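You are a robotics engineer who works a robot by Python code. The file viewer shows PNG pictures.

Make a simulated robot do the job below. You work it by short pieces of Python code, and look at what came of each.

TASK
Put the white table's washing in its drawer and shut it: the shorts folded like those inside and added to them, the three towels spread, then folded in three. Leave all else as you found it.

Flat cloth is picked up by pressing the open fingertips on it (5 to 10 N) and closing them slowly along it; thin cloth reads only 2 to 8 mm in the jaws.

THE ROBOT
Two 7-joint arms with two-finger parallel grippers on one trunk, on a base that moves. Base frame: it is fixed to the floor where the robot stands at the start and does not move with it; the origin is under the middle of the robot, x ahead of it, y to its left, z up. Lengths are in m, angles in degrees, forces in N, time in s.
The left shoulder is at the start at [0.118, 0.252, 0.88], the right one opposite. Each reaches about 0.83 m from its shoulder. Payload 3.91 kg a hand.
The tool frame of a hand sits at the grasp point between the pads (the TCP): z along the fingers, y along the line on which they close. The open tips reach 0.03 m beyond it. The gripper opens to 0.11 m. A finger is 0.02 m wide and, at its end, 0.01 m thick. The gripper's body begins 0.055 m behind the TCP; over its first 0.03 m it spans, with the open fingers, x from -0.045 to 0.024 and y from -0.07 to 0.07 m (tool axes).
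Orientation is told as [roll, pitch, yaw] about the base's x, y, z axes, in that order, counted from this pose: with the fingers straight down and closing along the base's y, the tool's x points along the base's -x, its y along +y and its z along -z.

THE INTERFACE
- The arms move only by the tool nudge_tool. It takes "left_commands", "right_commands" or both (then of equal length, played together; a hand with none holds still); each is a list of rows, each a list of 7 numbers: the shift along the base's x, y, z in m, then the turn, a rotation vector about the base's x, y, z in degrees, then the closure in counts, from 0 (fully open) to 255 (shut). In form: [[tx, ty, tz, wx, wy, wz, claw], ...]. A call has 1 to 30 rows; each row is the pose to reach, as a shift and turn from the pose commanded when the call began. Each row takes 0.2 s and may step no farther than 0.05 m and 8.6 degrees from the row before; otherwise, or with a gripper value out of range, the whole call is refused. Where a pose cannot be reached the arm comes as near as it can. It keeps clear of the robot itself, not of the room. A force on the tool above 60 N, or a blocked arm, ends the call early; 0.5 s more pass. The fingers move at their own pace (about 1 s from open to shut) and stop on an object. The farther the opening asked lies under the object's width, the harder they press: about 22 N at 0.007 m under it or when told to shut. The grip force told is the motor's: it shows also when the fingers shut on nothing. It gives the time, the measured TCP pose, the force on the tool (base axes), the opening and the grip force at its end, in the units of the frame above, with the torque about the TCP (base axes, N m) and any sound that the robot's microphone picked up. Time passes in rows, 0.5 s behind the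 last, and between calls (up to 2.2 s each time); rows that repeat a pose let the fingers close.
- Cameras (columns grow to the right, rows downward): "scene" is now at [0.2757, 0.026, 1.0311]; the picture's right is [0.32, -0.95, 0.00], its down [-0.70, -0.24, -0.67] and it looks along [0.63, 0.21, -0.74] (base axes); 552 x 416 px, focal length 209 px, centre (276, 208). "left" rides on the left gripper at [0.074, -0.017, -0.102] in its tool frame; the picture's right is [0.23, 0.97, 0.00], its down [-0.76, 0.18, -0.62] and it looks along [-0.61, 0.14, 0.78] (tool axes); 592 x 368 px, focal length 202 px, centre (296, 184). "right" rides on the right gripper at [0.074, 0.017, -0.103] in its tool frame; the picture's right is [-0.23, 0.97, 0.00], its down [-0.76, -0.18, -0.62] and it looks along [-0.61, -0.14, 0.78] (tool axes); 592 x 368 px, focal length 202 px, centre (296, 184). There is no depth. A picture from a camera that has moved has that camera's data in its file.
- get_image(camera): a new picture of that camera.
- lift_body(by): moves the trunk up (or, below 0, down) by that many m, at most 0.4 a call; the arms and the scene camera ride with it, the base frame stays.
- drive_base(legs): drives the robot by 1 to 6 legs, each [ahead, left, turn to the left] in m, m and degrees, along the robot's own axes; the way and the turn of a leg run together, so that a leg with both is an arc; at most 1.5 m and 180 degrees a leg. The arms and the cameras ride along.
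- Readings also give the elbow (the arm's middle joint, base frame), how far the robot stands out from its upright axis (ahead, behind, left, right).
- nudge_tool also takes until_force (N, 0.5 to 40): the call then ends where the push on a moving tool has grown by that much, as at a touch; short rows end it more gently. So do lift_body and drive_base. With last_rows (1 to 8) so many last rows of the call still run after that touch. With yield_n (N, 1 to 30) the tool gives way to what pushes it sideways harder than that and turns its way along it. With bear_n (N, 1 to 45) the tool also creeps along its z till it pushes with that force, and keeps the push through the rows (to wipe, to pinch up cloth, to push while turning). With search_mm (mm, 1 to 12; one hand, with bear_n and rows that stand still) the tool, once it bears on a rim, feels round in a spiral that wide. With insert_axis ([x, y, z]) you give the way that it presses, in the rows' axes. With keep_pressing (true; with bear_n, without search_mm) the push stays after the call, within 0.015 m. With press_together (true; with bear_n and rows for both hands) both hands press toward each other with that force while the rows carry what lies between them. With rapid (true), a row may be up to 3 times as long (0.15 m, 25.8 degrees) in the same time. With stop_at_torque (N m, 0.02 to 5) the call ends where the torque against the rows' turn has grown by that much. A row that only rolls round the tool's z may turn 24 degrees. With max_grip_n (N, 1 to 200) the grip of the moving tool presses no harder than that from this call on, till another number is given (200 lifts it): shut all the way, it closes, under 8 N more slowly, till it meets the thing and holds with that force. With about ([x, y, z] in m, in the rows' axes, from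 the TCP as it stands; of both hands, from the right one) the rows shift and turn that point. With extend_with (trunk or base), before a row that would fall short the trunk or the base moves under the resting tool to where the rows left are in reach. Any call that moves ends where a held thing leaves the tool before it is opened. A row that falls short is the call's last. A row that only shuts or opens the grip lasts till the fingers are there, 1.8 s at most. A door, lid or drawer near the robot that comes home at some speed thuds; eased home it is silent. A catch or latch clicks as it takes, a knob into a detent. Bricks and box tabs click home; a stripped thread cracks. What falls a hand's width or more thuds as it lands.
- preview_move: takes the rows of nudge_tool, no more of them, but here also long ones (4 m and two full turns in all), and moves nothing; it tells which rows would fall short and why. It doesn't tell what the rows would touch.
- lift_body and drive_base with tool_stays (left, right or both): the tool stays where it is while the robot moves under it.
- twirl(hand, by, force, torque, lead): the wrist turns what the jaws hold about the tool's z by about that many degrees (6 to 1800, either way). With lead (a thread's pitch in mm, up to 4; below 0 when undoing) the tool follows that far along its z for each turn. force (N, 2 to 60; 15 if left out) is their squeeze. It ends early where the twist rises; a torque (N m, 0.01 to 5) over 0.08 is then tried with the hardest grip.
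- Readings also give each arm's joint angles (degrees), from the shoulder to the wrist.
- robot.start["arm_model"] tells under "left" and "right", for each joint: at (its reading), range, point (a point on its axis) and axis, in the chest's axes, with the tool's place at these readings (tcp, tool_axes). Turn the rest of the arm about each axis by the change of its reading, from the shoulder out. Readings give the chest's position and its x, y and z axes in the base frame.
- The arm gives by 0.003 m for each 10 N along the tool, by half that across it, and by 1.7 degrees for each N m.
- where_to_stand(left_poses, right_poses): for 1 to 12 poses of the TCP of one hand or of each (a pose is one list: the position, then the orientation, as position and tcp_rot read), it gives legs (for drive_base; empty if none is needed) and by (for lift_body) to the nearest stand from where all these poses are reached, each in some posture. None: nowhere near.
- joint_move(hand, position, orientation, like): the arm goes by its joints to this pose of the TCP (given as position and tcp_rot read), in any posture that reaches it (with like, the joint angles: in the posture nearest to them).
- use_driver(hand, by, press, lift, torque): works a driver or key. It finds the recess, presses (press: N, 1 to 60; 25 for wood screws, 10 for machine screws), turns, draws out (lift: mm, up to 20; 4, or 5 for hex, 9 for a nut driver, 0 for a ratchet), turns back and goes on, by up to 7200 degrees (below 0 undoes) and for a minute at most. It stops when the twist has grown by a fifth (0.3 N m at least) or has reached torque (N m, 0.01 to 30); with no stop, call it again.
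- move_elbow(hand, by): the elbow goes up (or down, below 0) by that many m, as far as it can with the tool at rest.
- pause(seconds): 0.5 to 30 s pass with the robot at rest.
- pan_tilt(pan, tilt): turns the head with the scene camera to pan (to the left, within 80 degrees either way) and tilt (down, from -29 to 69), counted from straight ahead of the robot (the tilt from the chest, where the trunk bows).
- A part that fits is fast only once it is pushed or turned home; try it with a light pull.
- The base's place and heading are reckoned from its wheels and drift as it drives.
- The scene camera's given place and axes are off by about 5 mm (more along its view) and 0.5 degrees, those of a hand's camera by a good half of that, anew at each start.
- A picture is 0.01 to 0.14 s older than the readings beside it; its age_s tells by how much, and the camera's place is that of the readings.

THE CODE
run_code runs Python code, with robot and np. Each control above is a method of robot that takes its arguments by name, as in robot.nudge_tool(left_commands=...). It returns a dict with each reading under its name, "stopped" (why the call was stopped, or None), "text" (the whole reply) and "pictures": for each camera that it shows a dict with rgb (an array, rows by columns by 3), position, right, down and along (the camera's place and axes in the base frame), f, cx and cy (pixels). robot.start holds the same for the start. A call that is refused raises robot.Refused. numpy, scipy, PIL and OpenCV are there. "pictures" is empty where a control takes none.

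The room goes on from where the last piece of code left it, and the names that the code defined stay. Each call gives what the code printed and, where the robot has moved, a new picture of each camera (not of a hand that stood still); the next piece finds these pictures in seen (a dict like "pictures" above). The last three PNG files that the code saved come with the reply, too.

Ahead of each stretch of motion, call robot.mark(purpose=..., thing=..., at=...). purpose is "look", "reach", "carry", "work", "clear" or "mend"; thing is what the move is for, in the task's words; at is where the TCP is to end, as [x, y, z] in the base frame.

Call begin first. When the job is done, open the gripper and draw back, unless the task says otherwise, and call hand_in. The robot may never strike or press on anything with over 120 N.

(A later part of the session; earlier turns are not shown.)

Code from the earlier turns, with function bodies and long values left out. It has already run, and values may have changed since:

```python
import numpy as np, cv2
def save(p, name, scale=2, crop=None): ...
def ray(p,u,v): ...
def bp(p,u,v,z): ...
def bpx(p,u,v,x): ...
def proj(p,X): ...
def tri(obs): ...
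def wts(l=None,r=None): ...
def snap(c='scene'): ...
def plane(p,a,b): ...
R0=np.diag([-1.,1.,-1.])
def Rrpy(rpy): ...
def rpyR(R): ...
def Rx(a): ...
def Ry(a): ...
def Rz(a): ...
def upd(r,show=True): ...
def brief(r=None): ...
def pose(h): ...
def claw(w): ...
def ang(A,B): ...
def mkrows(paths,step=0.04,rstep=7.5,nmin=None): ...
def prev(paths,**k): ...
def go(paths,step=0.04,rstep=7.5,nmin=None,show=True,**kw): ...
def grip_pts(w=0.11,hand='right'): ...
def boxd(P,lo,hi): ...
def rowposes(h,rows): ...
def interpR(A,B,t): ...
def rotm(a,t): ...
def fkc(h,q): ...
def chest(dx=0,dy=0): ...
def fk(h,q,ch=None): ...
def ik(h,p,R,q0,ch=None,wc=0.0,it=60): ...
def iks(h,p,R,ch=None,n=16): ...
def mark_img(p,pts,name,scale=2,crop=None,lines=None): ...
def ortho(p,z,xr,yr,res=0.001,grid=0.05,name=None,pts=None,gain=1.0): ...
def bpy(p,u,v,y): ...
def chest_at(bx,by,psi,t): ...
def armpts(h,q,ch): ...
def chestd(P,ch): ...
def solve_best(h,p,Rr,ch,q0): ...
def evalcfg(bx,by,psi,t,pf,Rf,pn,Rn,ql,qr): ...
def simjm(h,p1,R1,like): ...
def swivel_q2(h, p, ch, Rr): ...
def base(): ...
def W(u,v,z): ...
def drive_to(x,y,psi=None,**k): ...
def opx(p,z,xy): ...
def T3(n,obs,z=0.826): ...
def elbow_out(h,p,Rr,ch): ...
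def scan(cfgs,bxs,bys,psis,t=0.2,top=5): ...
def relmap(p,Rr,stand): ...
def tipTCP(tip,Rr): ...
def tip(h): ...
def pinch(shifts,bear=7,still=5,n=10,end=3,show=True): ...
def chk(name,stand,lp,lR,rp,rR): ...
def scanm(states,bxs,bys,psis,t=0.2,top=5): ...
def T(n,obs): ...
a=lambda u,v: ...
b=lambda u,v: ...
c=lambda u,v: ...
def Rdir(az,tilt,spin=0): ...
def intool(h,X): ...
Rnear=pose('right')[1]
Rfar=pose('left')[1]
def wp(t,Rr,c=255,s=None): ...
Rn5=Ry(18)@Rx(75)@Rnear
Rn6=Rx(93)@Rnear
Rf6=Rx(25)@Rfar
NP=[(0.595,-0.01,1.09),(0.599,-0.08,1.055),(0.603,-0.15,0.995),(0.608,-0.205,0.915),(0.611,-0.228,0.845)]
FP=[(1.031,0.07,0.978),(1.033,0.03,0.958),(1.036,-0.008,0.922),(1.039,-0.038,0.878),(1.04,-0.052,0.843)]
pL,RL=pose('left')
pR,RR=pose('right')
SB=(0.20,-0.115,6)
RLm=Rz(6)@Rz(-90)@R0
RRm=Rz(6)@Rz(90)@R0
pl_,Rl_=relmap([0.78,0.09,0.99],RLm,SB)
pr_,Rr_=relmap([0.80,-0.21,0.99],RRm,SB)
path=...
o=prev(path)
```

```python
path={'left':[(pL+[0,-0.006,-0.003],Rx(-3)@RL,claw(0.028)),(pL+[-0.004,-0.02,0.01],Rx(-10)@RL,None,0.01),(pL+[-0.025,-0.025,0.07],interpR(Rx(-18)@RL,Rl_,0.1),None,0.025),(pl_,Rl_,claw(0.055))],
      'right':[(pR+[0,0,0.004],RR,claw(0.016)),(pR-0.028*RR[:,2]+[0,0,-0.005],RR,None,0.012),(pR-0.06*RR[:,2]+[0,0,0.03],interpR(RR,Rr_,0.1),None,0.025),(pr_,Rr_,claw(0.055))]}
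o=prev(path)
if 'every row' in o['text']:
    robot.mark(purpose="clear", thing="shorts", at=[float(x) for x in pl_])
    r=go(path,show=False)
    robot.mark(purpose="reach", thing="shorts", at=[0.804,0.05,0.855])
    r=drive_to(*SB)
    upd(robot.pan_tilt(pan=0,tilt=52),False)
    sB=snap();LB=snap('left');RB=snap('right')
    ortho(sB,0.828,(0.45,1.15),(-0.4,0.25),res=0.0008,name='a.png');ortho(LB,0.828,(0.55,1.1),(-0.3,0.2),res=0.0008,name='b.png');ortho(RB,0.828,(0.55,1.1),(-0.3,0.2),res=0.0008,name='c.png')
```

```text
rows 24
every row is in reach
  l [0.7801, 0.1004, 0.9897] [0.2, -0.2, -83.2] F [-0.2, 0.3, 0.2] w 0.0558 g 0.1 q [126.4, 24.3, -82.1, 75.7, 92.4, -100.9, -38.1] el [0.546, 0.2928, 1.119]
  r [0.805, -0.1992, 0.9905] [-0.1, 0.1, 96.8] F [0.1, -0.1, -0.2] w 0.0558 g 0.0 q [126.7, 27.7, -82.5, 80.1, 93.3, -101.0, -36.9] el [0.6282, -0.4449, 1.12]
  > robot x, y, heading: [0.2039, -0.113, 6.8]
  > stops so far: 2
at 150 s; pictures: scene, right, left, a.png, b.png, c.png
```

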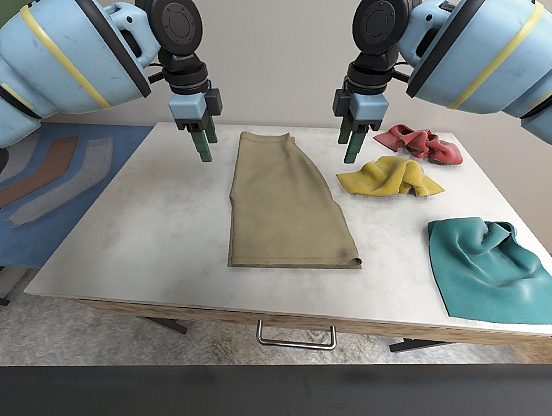

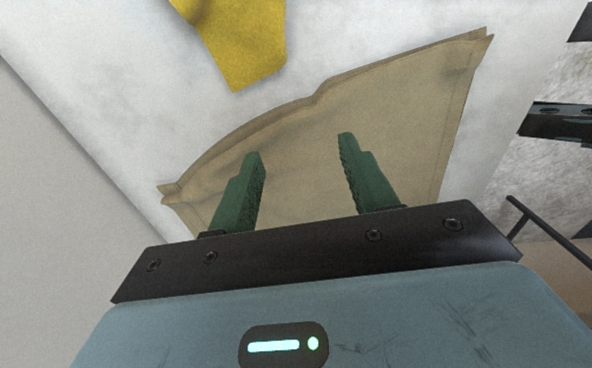

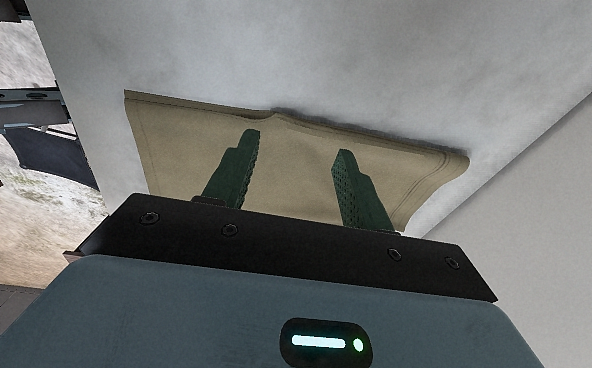

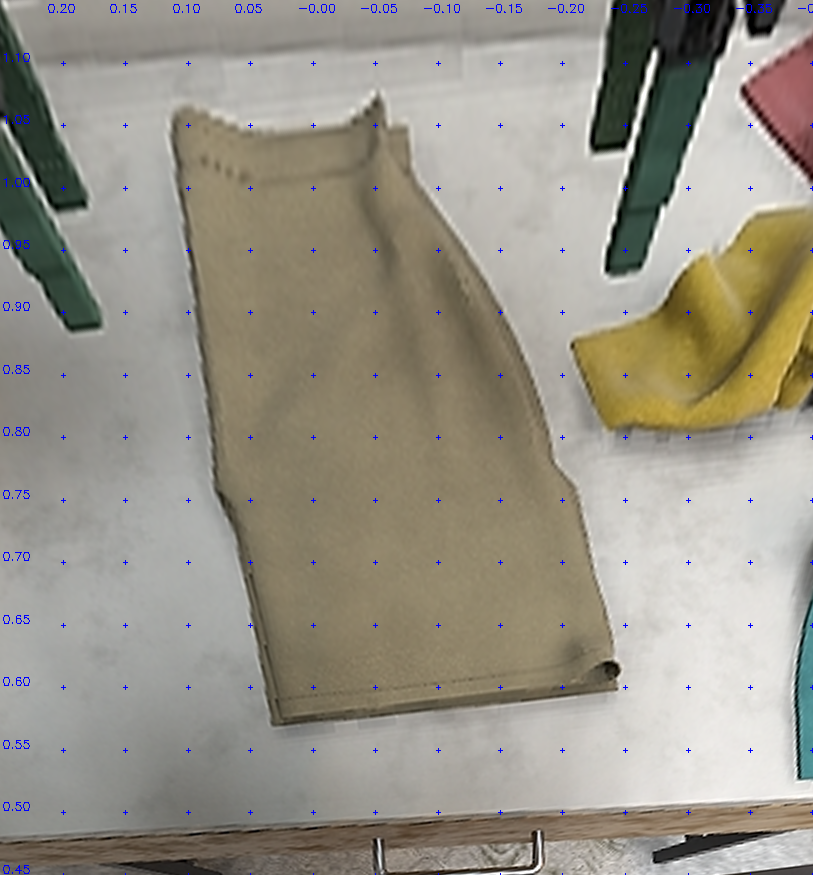

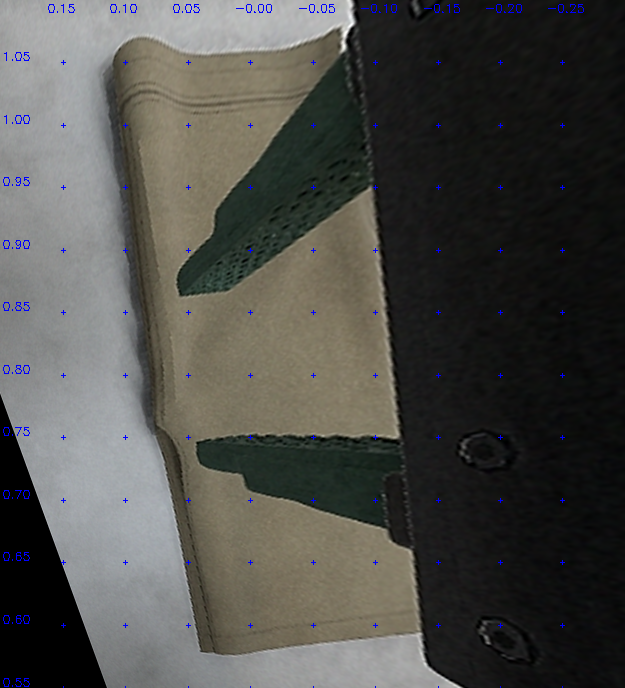

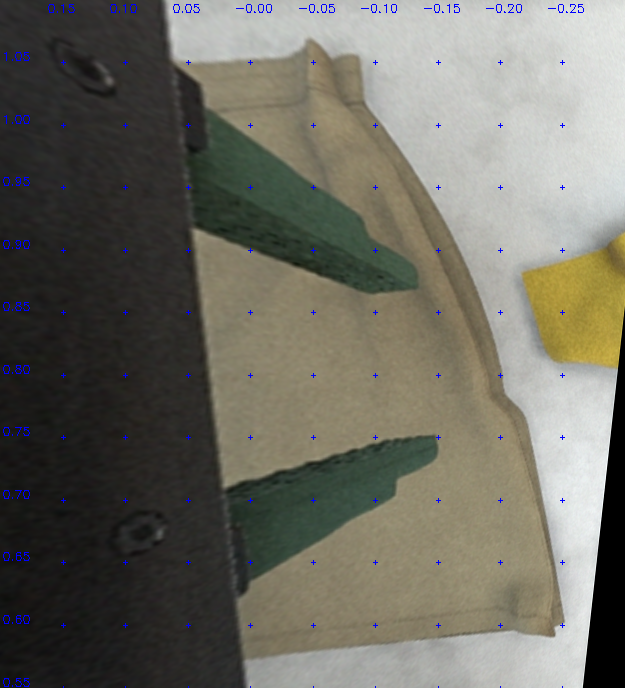

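```python
RLm=Rz(6.7)@Rz(-90)@R0;RRm=Rz(6.7)@Rz(90)@R0
tl=np.array([0.807,0.052,0.829]);tr=np.array([0.830,-0.150,0.829])
r=go({'left':[wp(tl+[0,0,0.03],RLm,claw(0.056),0.03),wp(tl,RLm,None,0.012)],'right':[wp(tr+[0,0,0.03],RRm,claw(0.056),0.03),wp(tr,RRm,None,0.012)]})
robot.mark(purpose="work", thing="shorts", at=[0.807,0.052,0.852])
r=pinch({'left':[0,0,0],'right':[0,0,0]},bear=8,still=7,n=11,end=3)
print(tip('left'),tip('right'))
save(snap('left'),'a.png',4,(190,60,410,220));save(snap('right'),'b.png',4,(190,60,410,220));ortho(snap(),0.828,(0.45,1.15),(-0.4,0.25),res=0.0008,name='c.png');
```

```text
l [0.807, 0.0522, 0.859] [0.0, 0.0, -83.2] F [-0.3, 0.5, 0.4] w 0.0558 g 0.1 q [115.4, 15.3, -86.9, 66.4, 84.5, -89.4, -39.2] el [0.5649, 0.2439, 1.0554]
  r [0.8295, -0.1499, 0.8584] [-0.1, 0.1, 96.8] F [0.0, -0.1, 0.2] w 0.0558 g 0.1 q [115.5, 18.6, -87.4, 69.2, 84.8, -89.0, -39.3] el [0.6388, -0.393, 1.0561]
  > left joints allow a turn about the tool's z of: [130.0, -210.0]
  > right joints allow a turn about the tool's z of: [210.0, -130.0]
  > robot x, y, heading: [0.2039, -0.1133, 6.8]
  > stops so far: 2
  l [0.8065, 0.0511, 0.8549] [0.1, -0.3, -83.3] F [-0.8, -0.7, 7.4] w 0.0113 g 21.9 q [114.6, 15.3, -86.4, 66.2, 83.9, -89.1, -39.5] el [0.5649, 0.243, 1.0511]
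  r [0.8289, -0.1494, 0.8522] [-0.2, -0.1, 96.7] F [0.7, -0.5, 8.1] w 0.0086 g 9.7 q [114.6, 18.4, -87.1, 68.8, 84.1, -88.7, -39.4] el [0.6381, -0.392, 1.0509]
  > left joints allow a turn about the tool's z of: [130.0, -210.0]
  > right joints allow a turn about the tool's z of: [210.0, -130.0]
  > robot x, y, heading: [0.2039, -0.1134, 6.8]
  > stops so far: 2
[0.80657033 0.0509501  0.82490046] [ 0.8289979  -0.14933578  0.82220023]
at 163 s; pictures: scene, right, left, a.png, b.png, c.png
```

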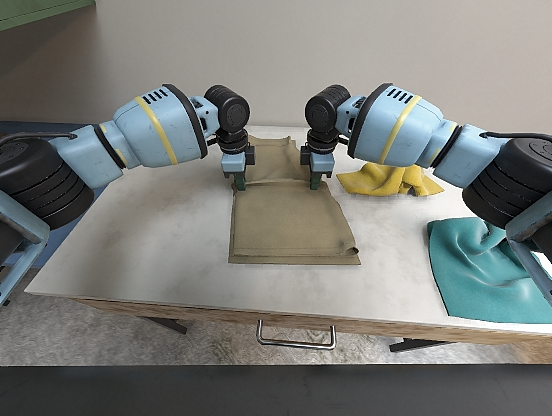

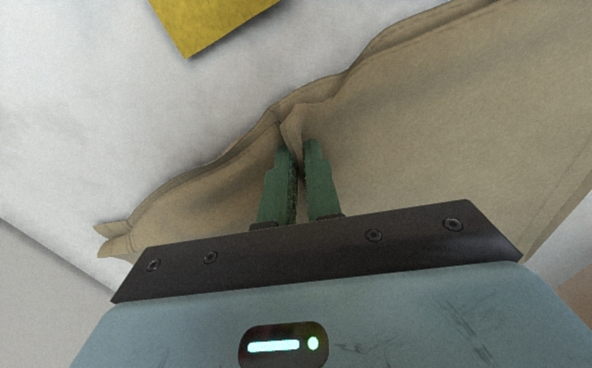

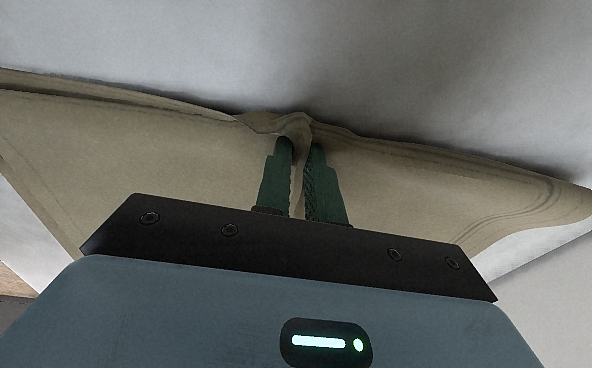

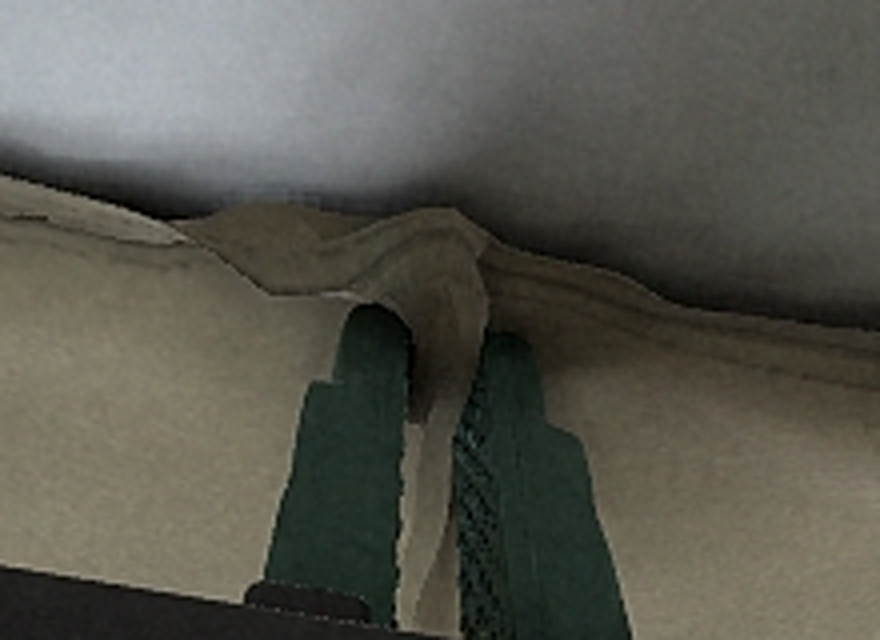

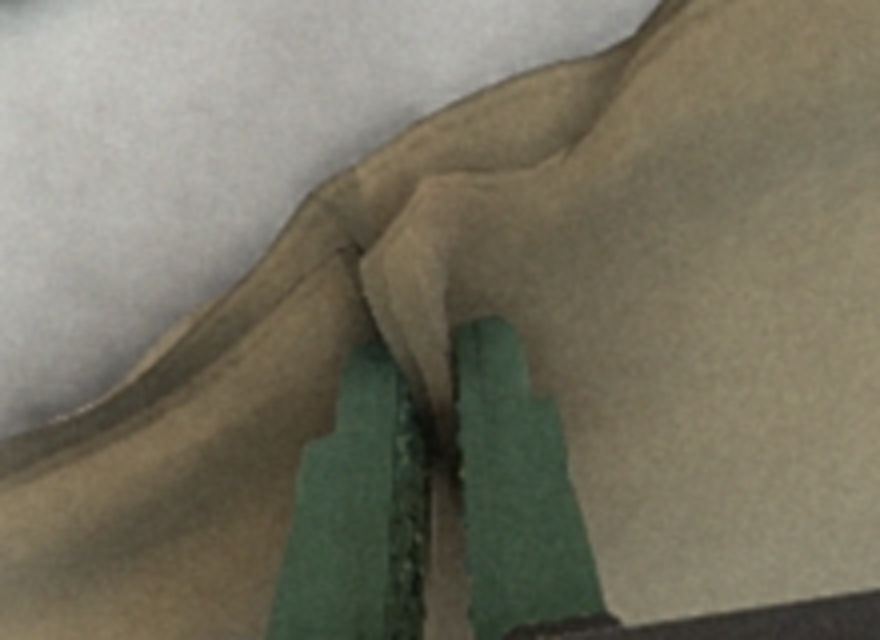

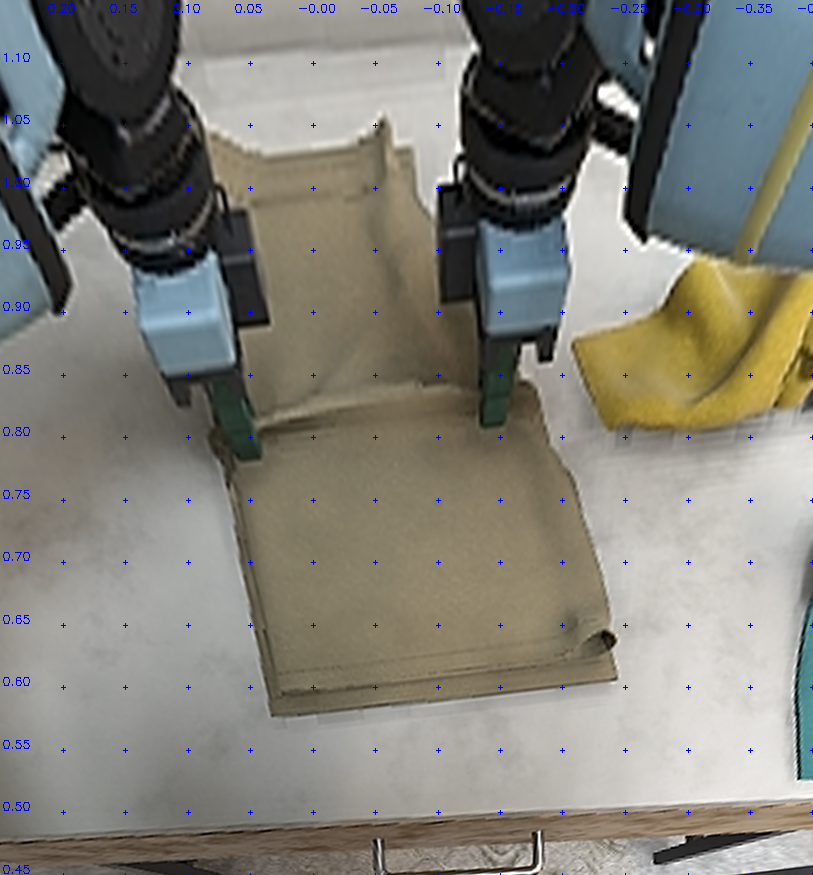

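```python
r=go({h:[(pose(h)[0]+[0,0,0.04],None,255)] for h in('left','right')},step=0.012)
save(snap('left'),'a.png',3,(140,30,460,230));save(snap('right'),'b.png',3,(140,30,460,230));save(snap(),'c.png',5,(190,120,390,280))
```

```text
l [0.8067, 0.0517, 0.8907] [0.0, -0.2, -83.3] F [-0.4, -0.6, -0.3] w 0.0094 g 18.2 q [117.3, 15.6, -84.4, 67.0, 85.2, -92.7, -39.1] el [0.5659, 0.2448, 1.068]
  r [0.8289, -0.1497, 0.8881] [0.0, -0.1, 96.7] F [-0.2, 1.0, -0.9] w 0.0062 g 5.1 q [117.4, 18.7, -85.1, 69.6, 85.6, -92.4, -39.0] el [0.6401, -0.393, 1.068]
  > left joints allow a turn about the tool's z of: [130.0, -210.0]
  > right joints allow a turn about the tool's z of: [210.0, -130.0]
  > robot x, y, heading: [0.2039, -0.1134, 6.8]
  > stops so far: 2
at 164 s; pictures: scene, right, left, a.png, b.png, c.png
```

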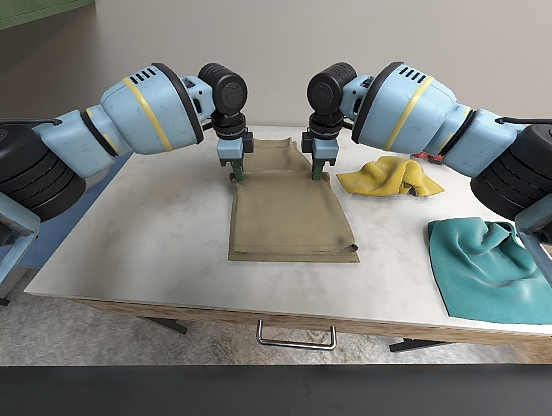

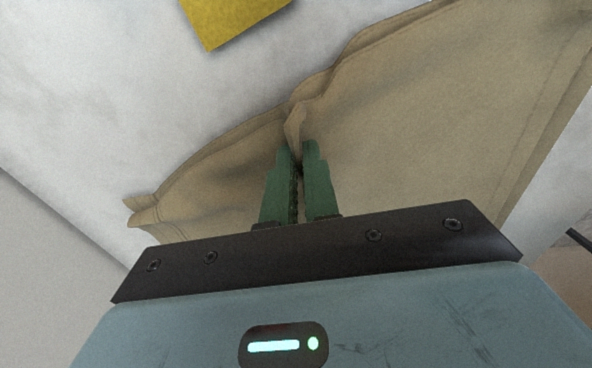

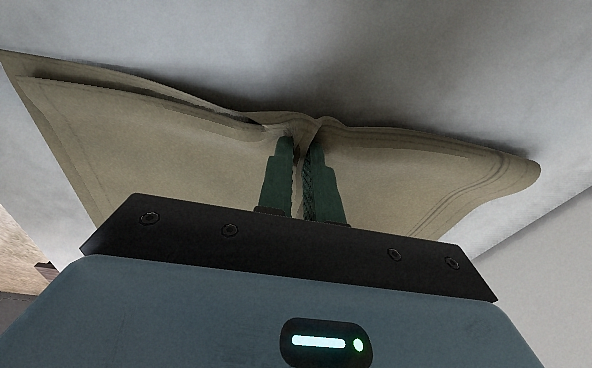

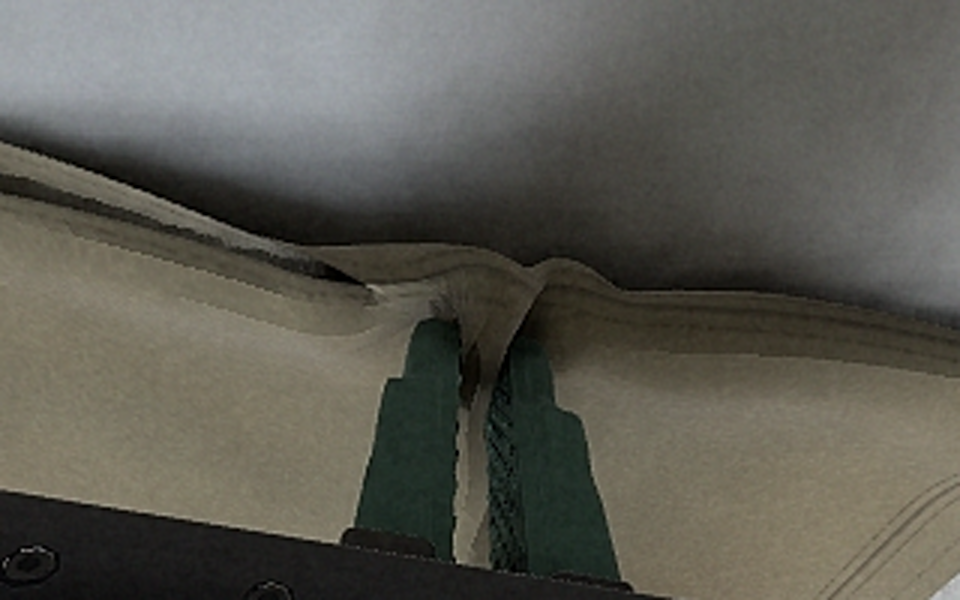

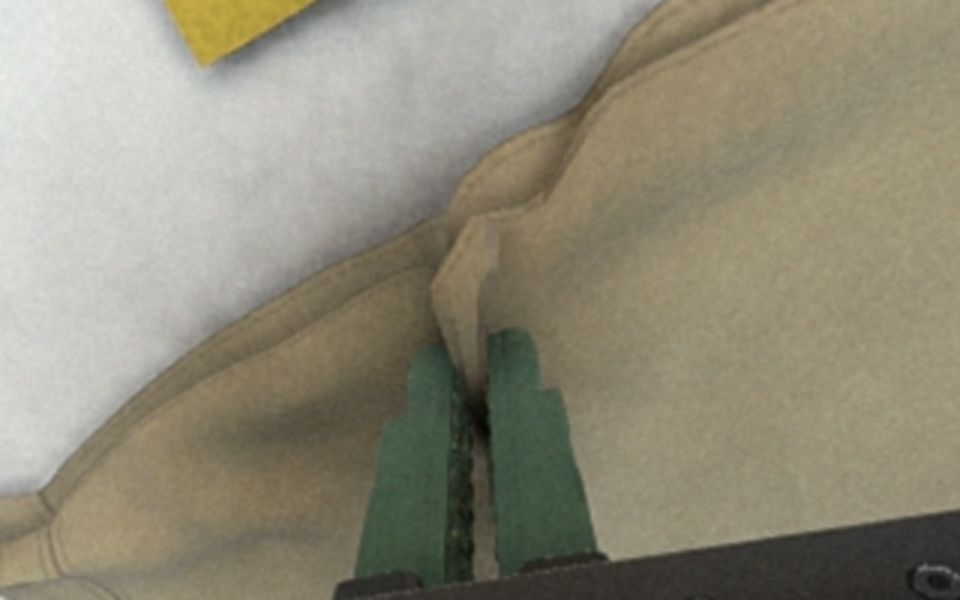

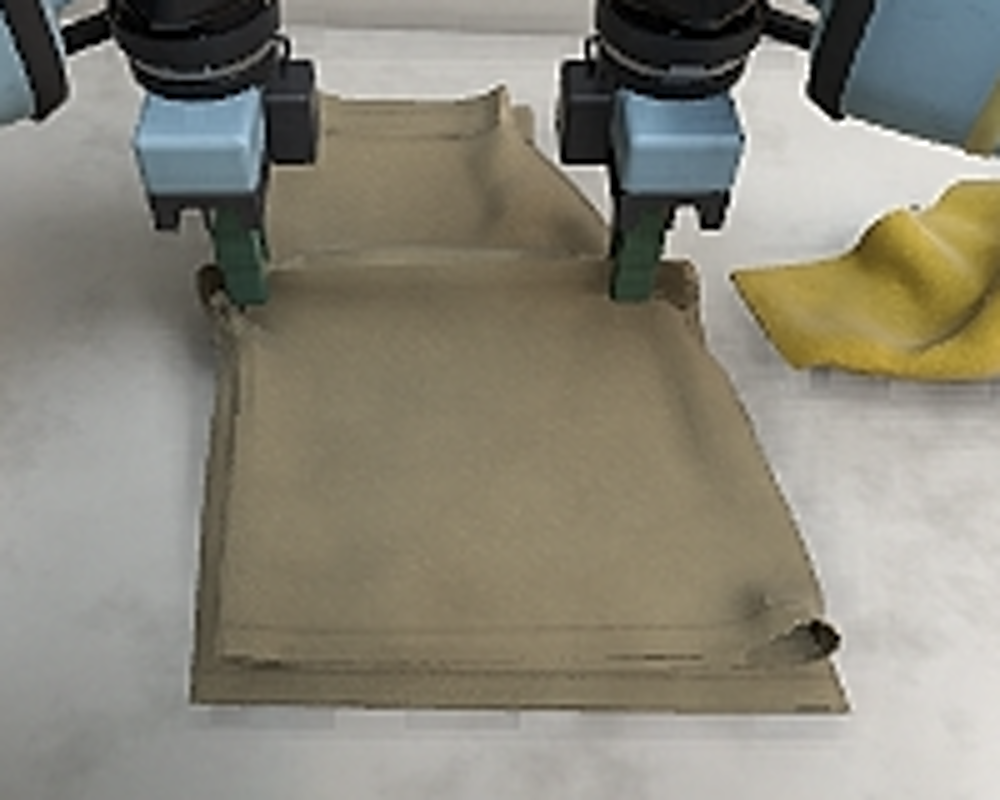

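```python
r=go({h:[(pose(h)[0]+[0,0,0.08],None,255)] for h in('left','right')},step=0.014)
save(snap('left'),'a.png',2);save(snap('right'),'b.png',2);save(snap(),'c.png',5,(190,110,390,280))
```

```text
l [0.807, 0.0529, 0.9704] [0.0, -0.3, -83.4] F [-0.2, -1.1, -0.6] w 0.009 g 18.0 q [124.3, 14.7, -81.6, 65.0, 89.3, -99.6, -39.8] el [0.5668, 0.2411, 1.1092]
  r [0.8297, -0.1495, 0.9677] [0.0, 0.0, 96.7] F [-0.1, 1.2, -1.2] w 0.0062 g 4.9 q [124.3, 17.7, -82.4, 67.6, 89.8, -99.2, -39.7] el [0.64, -0.3879, 1.108]
  > left joints allow a turn about the tool's z of: [130.0, -210.0]
  > right joints allow a turn about the tool's z of: [210.0, -130.0]
  > robot x, y, heading: [0.2039, -0.1134, 6.8]
  > stops so far: 2
at 166 s; pictures: scene, right, left, a.png, b.png, c.png
```

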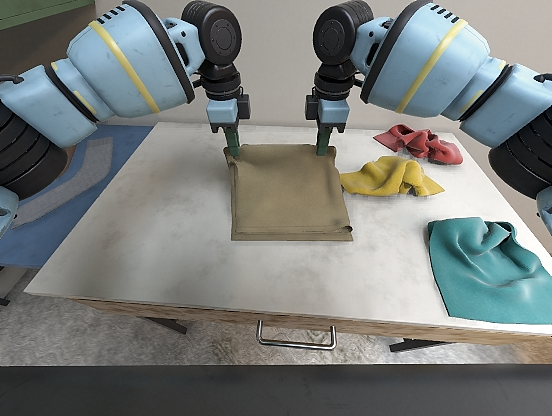

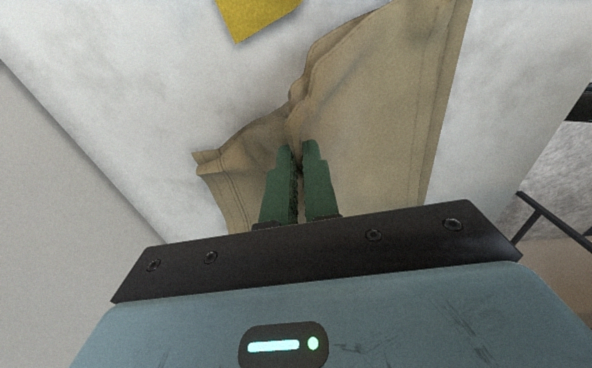

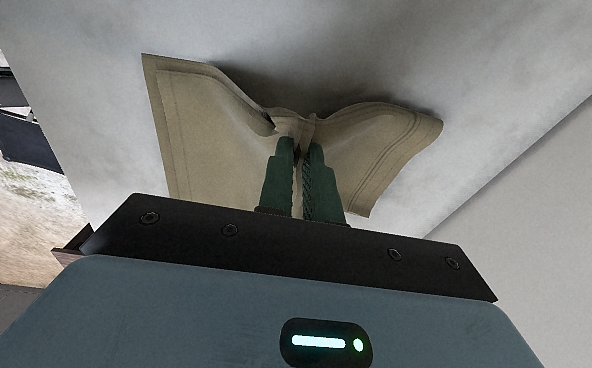

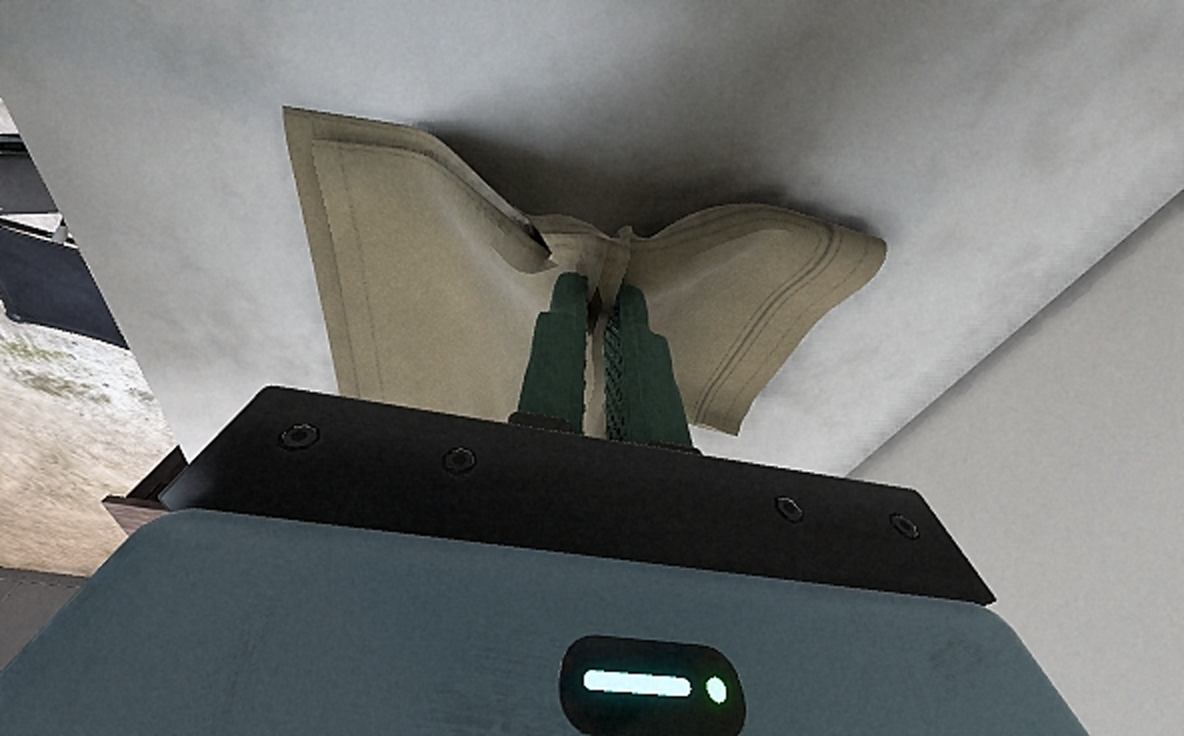

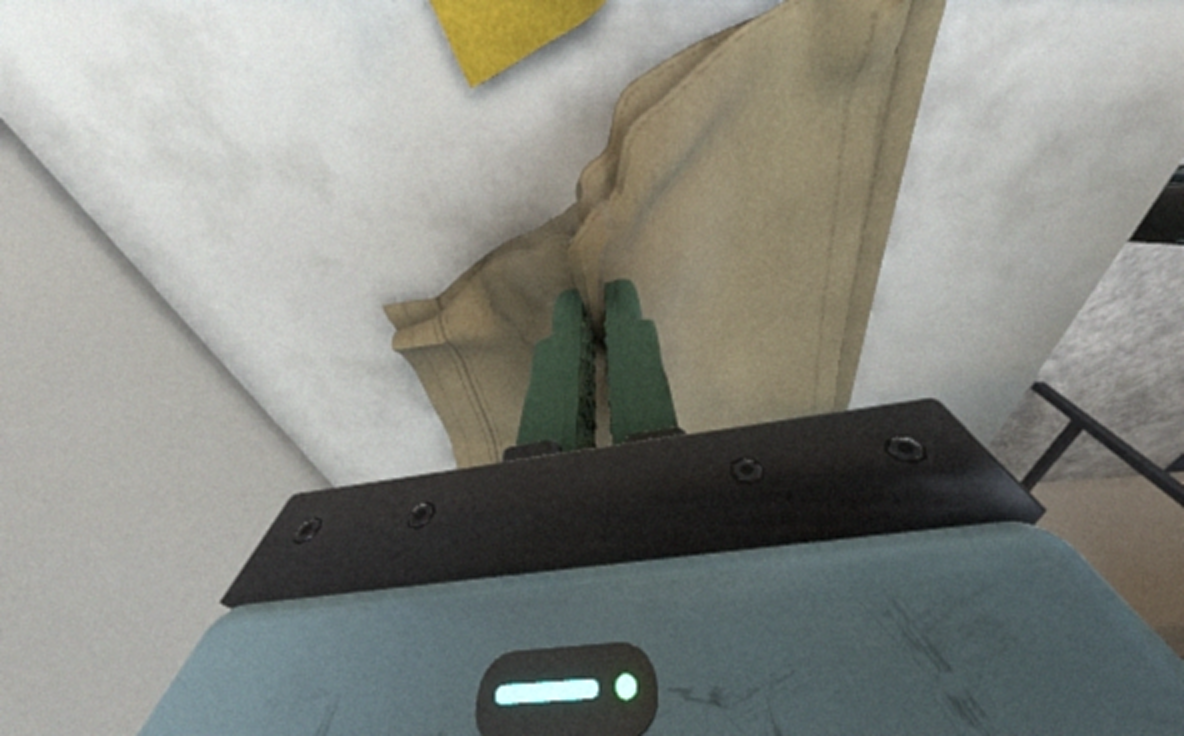

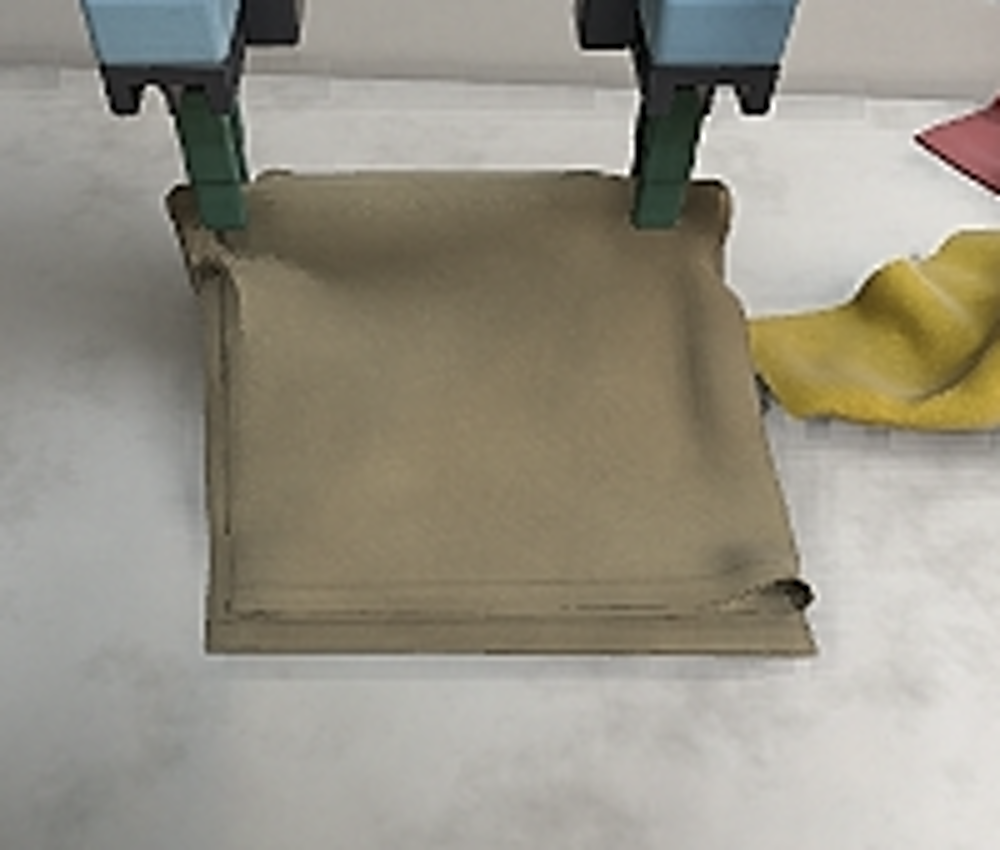

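```python
def pairR(yaw,tilt):
    return Rz(yaw)@Ry(-tilt)@Rz(-90)@R0, Rz(yaw)@Ry(-tilt)@Rz(90)@R0
def pair(c,d,yaw,tilt,cl=255,s=None):
    RL,RR=pairR(yaw,tilt);e=Rz(yaw)@np.array([0,d/2,0])
    return wp(np.array(c)+e,RL,cl,s),wp(np.array(c)-e,RR,cl,s)
def pairpath(lst):
    return {'left':[a for a,b in lst],'right':[b for a,b in lst]}
dS=np.linalg.norm(tip('left')-tip('right'))-0.002;cS=(tip('left')+tip('right'))/2;print(dS,cS)
path=pairpath([pair([cS[0],cS[1],1.03],dS,6,8,255,0.018),pair([cS[0]-0.01,cS[1]+0.015,1.10],dS,2.7,22,255,0.014)])
o=prev(path)
if 'every row' in o['text']:
    r=go(path)
    save(snap('left'),'a.png',2);save(snap('right'),'b.png',2);save(snap(),'c.png',4,(150,20,430,280))
```

```text
0.20152980883728155 [ 0.81835903 -0.04837802  0.93905021]
rows 12
every row is in reach
  l [0.7917, 0.0663, 1.1279] [21.8, 0.3, -87.0] F [-0.4, -0.4, -1.1] w 0.009 g 17.0 q [137.5, 21.8, -76.1, 80.0, 83.8, -99.9, -36.7] el [0.5381, 0.2781, 1.1831]
  r [0.8015, -0.1345, 1.1284] [-21.9, 0.0, 92.5] F [0.1, 0.3, -1.4] w 0.0062 g 5.4 q [139.8, 20.1, -78.9, 81.7, 85.0, -101.0, -25.0] el [0.6199, -0.404, 1.1951]
  > left joints allow a turn about the tool's z of: [130.0, -210.0]
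  > right joints allow a turn about the tool's z of: [200.0, -140.0]
  > robot x, y, heading: [0.2039, -0.1133, 6.8]
  > stops so far: 2
at 170 s; pictures: scene, right, left, a.png, b.png, c.png
```

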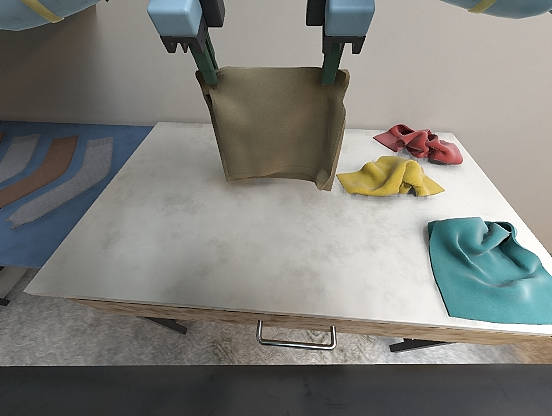

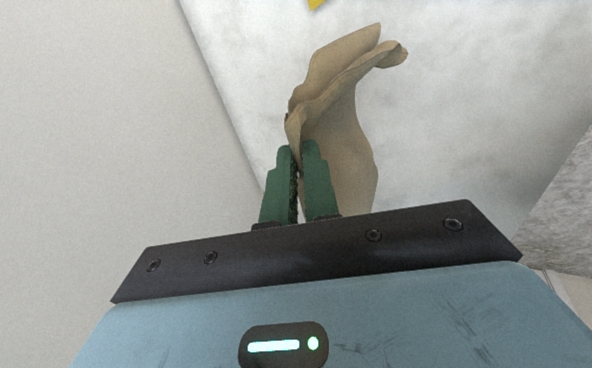

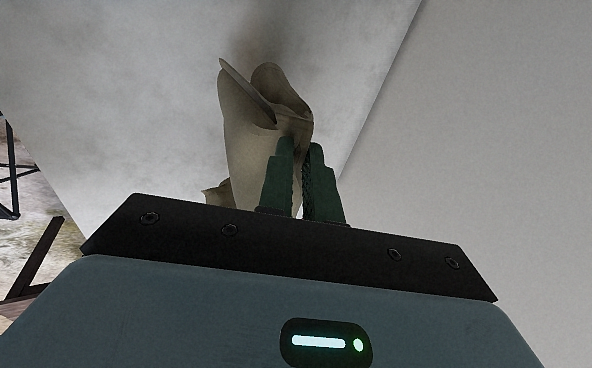

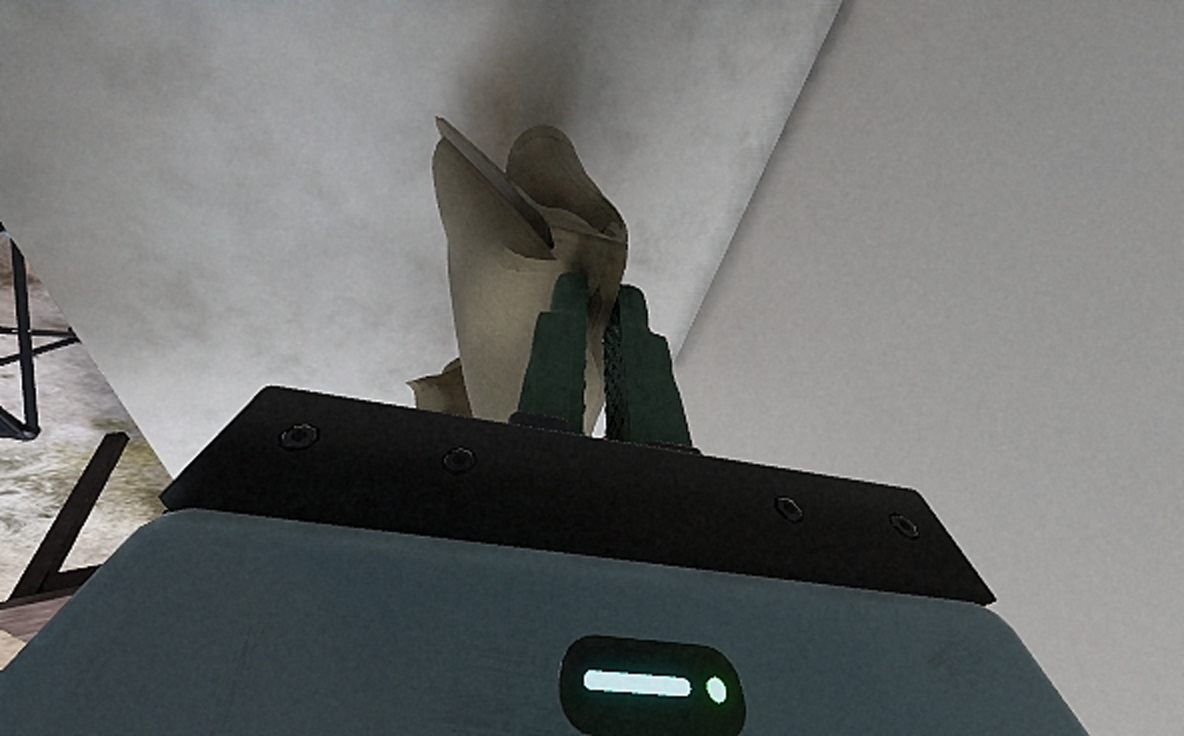

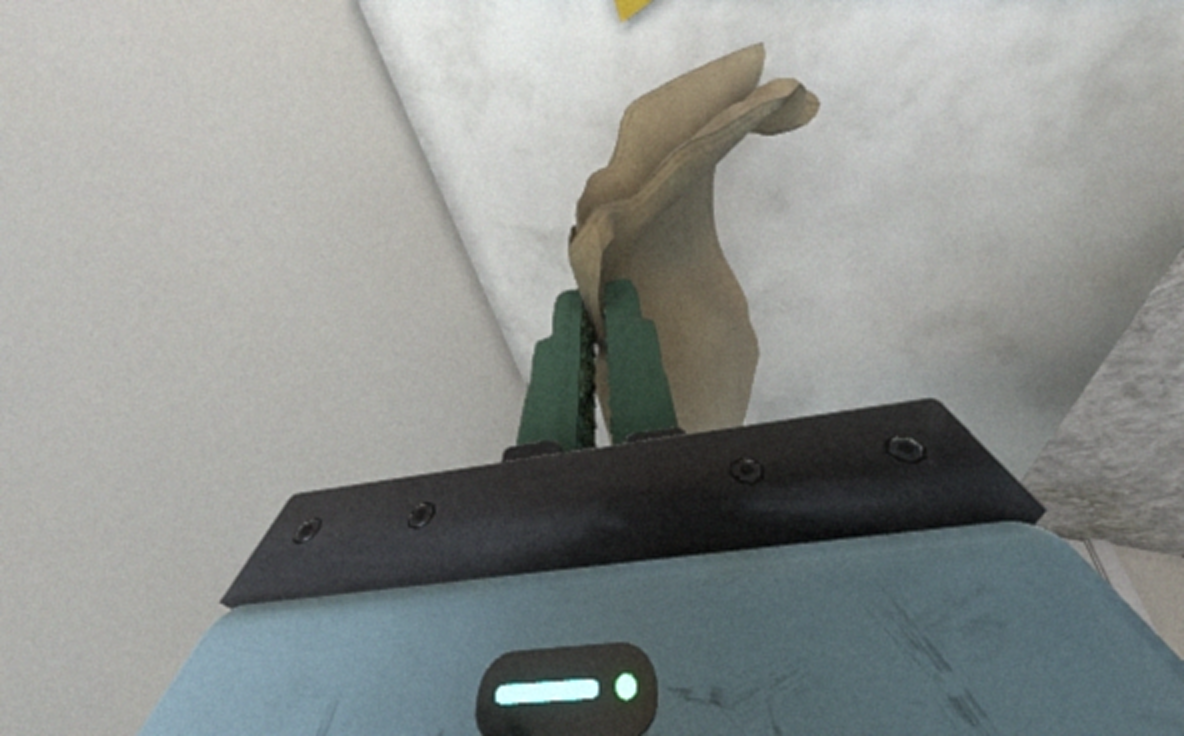

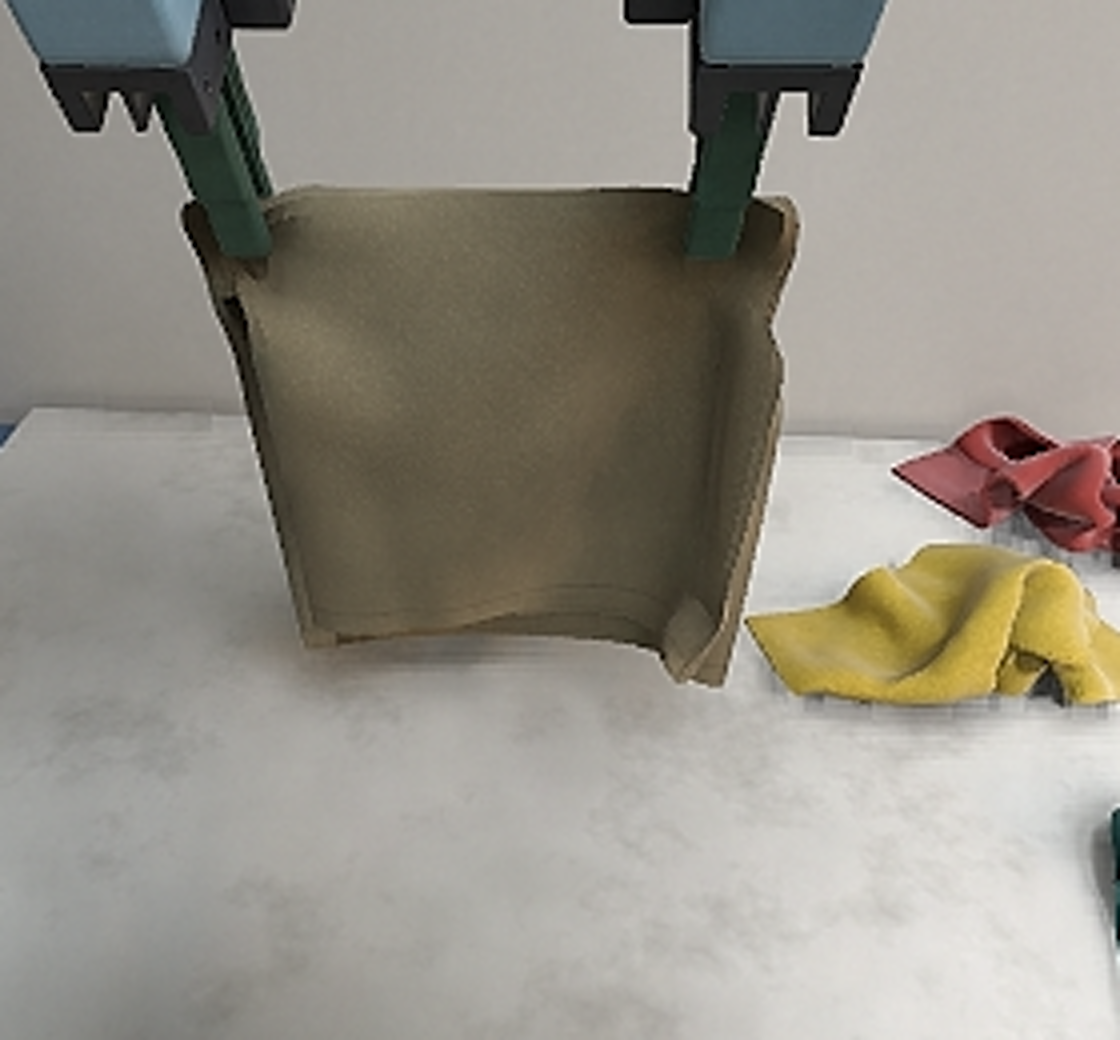

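```python
yc=cS[1]+0.015
path=pairpath([pair([0.80,yc,1.045],dS,2.7,22,255,0.018),pair([0.745,yc,1.018],dS,2.7,26,255,0.018),pair([0.695,yc,0.97],dS,2.7,30,255,0.018),pair([0.655,yc,0.905],dS,2.7,34,255,0.018)])
o=prev(path)
if 'every row' in o['text']:
    robot.mark(purpose="carry", thing="shorts", at=[0.46,0.065,0.86])
    r=go(path)
    save(snap('left'),'a.png',2);save(snap('right'),'b.png',2);save(snap(),'c.png',3,(130,60,450,330))
```

```text
rows 17
every row is in reach
  l [0.6343, 0.0659, 0.9296] [33.8, 0.0, -87.6] F [-0.5, -0.3, 0.2] w 0.0062 g 11.6 q [119.8, 40.0, -88.8, 136.5, 56.1, -91.9, 1.1] el [0.496, 0.3679, 1.0821]
  r [0.6431, -0.1355, 0.9301] [-34.2, 0.0, 93.0] F [0.2, 0.5, -0.6] w 0.0062 g 5.1 q [124.3, 25.8, -93.1, 132.6, 59.2, -98.7, 19.1] el [0.632, -0.434, 1.1041]
  > left joints allow a turn about the tool's z of: [200.0, -190.0]
  > right joints allow a turn about the tool's z of: [160.0, -210.0]
  > robot x, y, heading: [0.2039, -0.1134, 6.8]
  > stops so far: 2
at 175 s; pictures: scene, right, left, a.png, b.png, c.png
```

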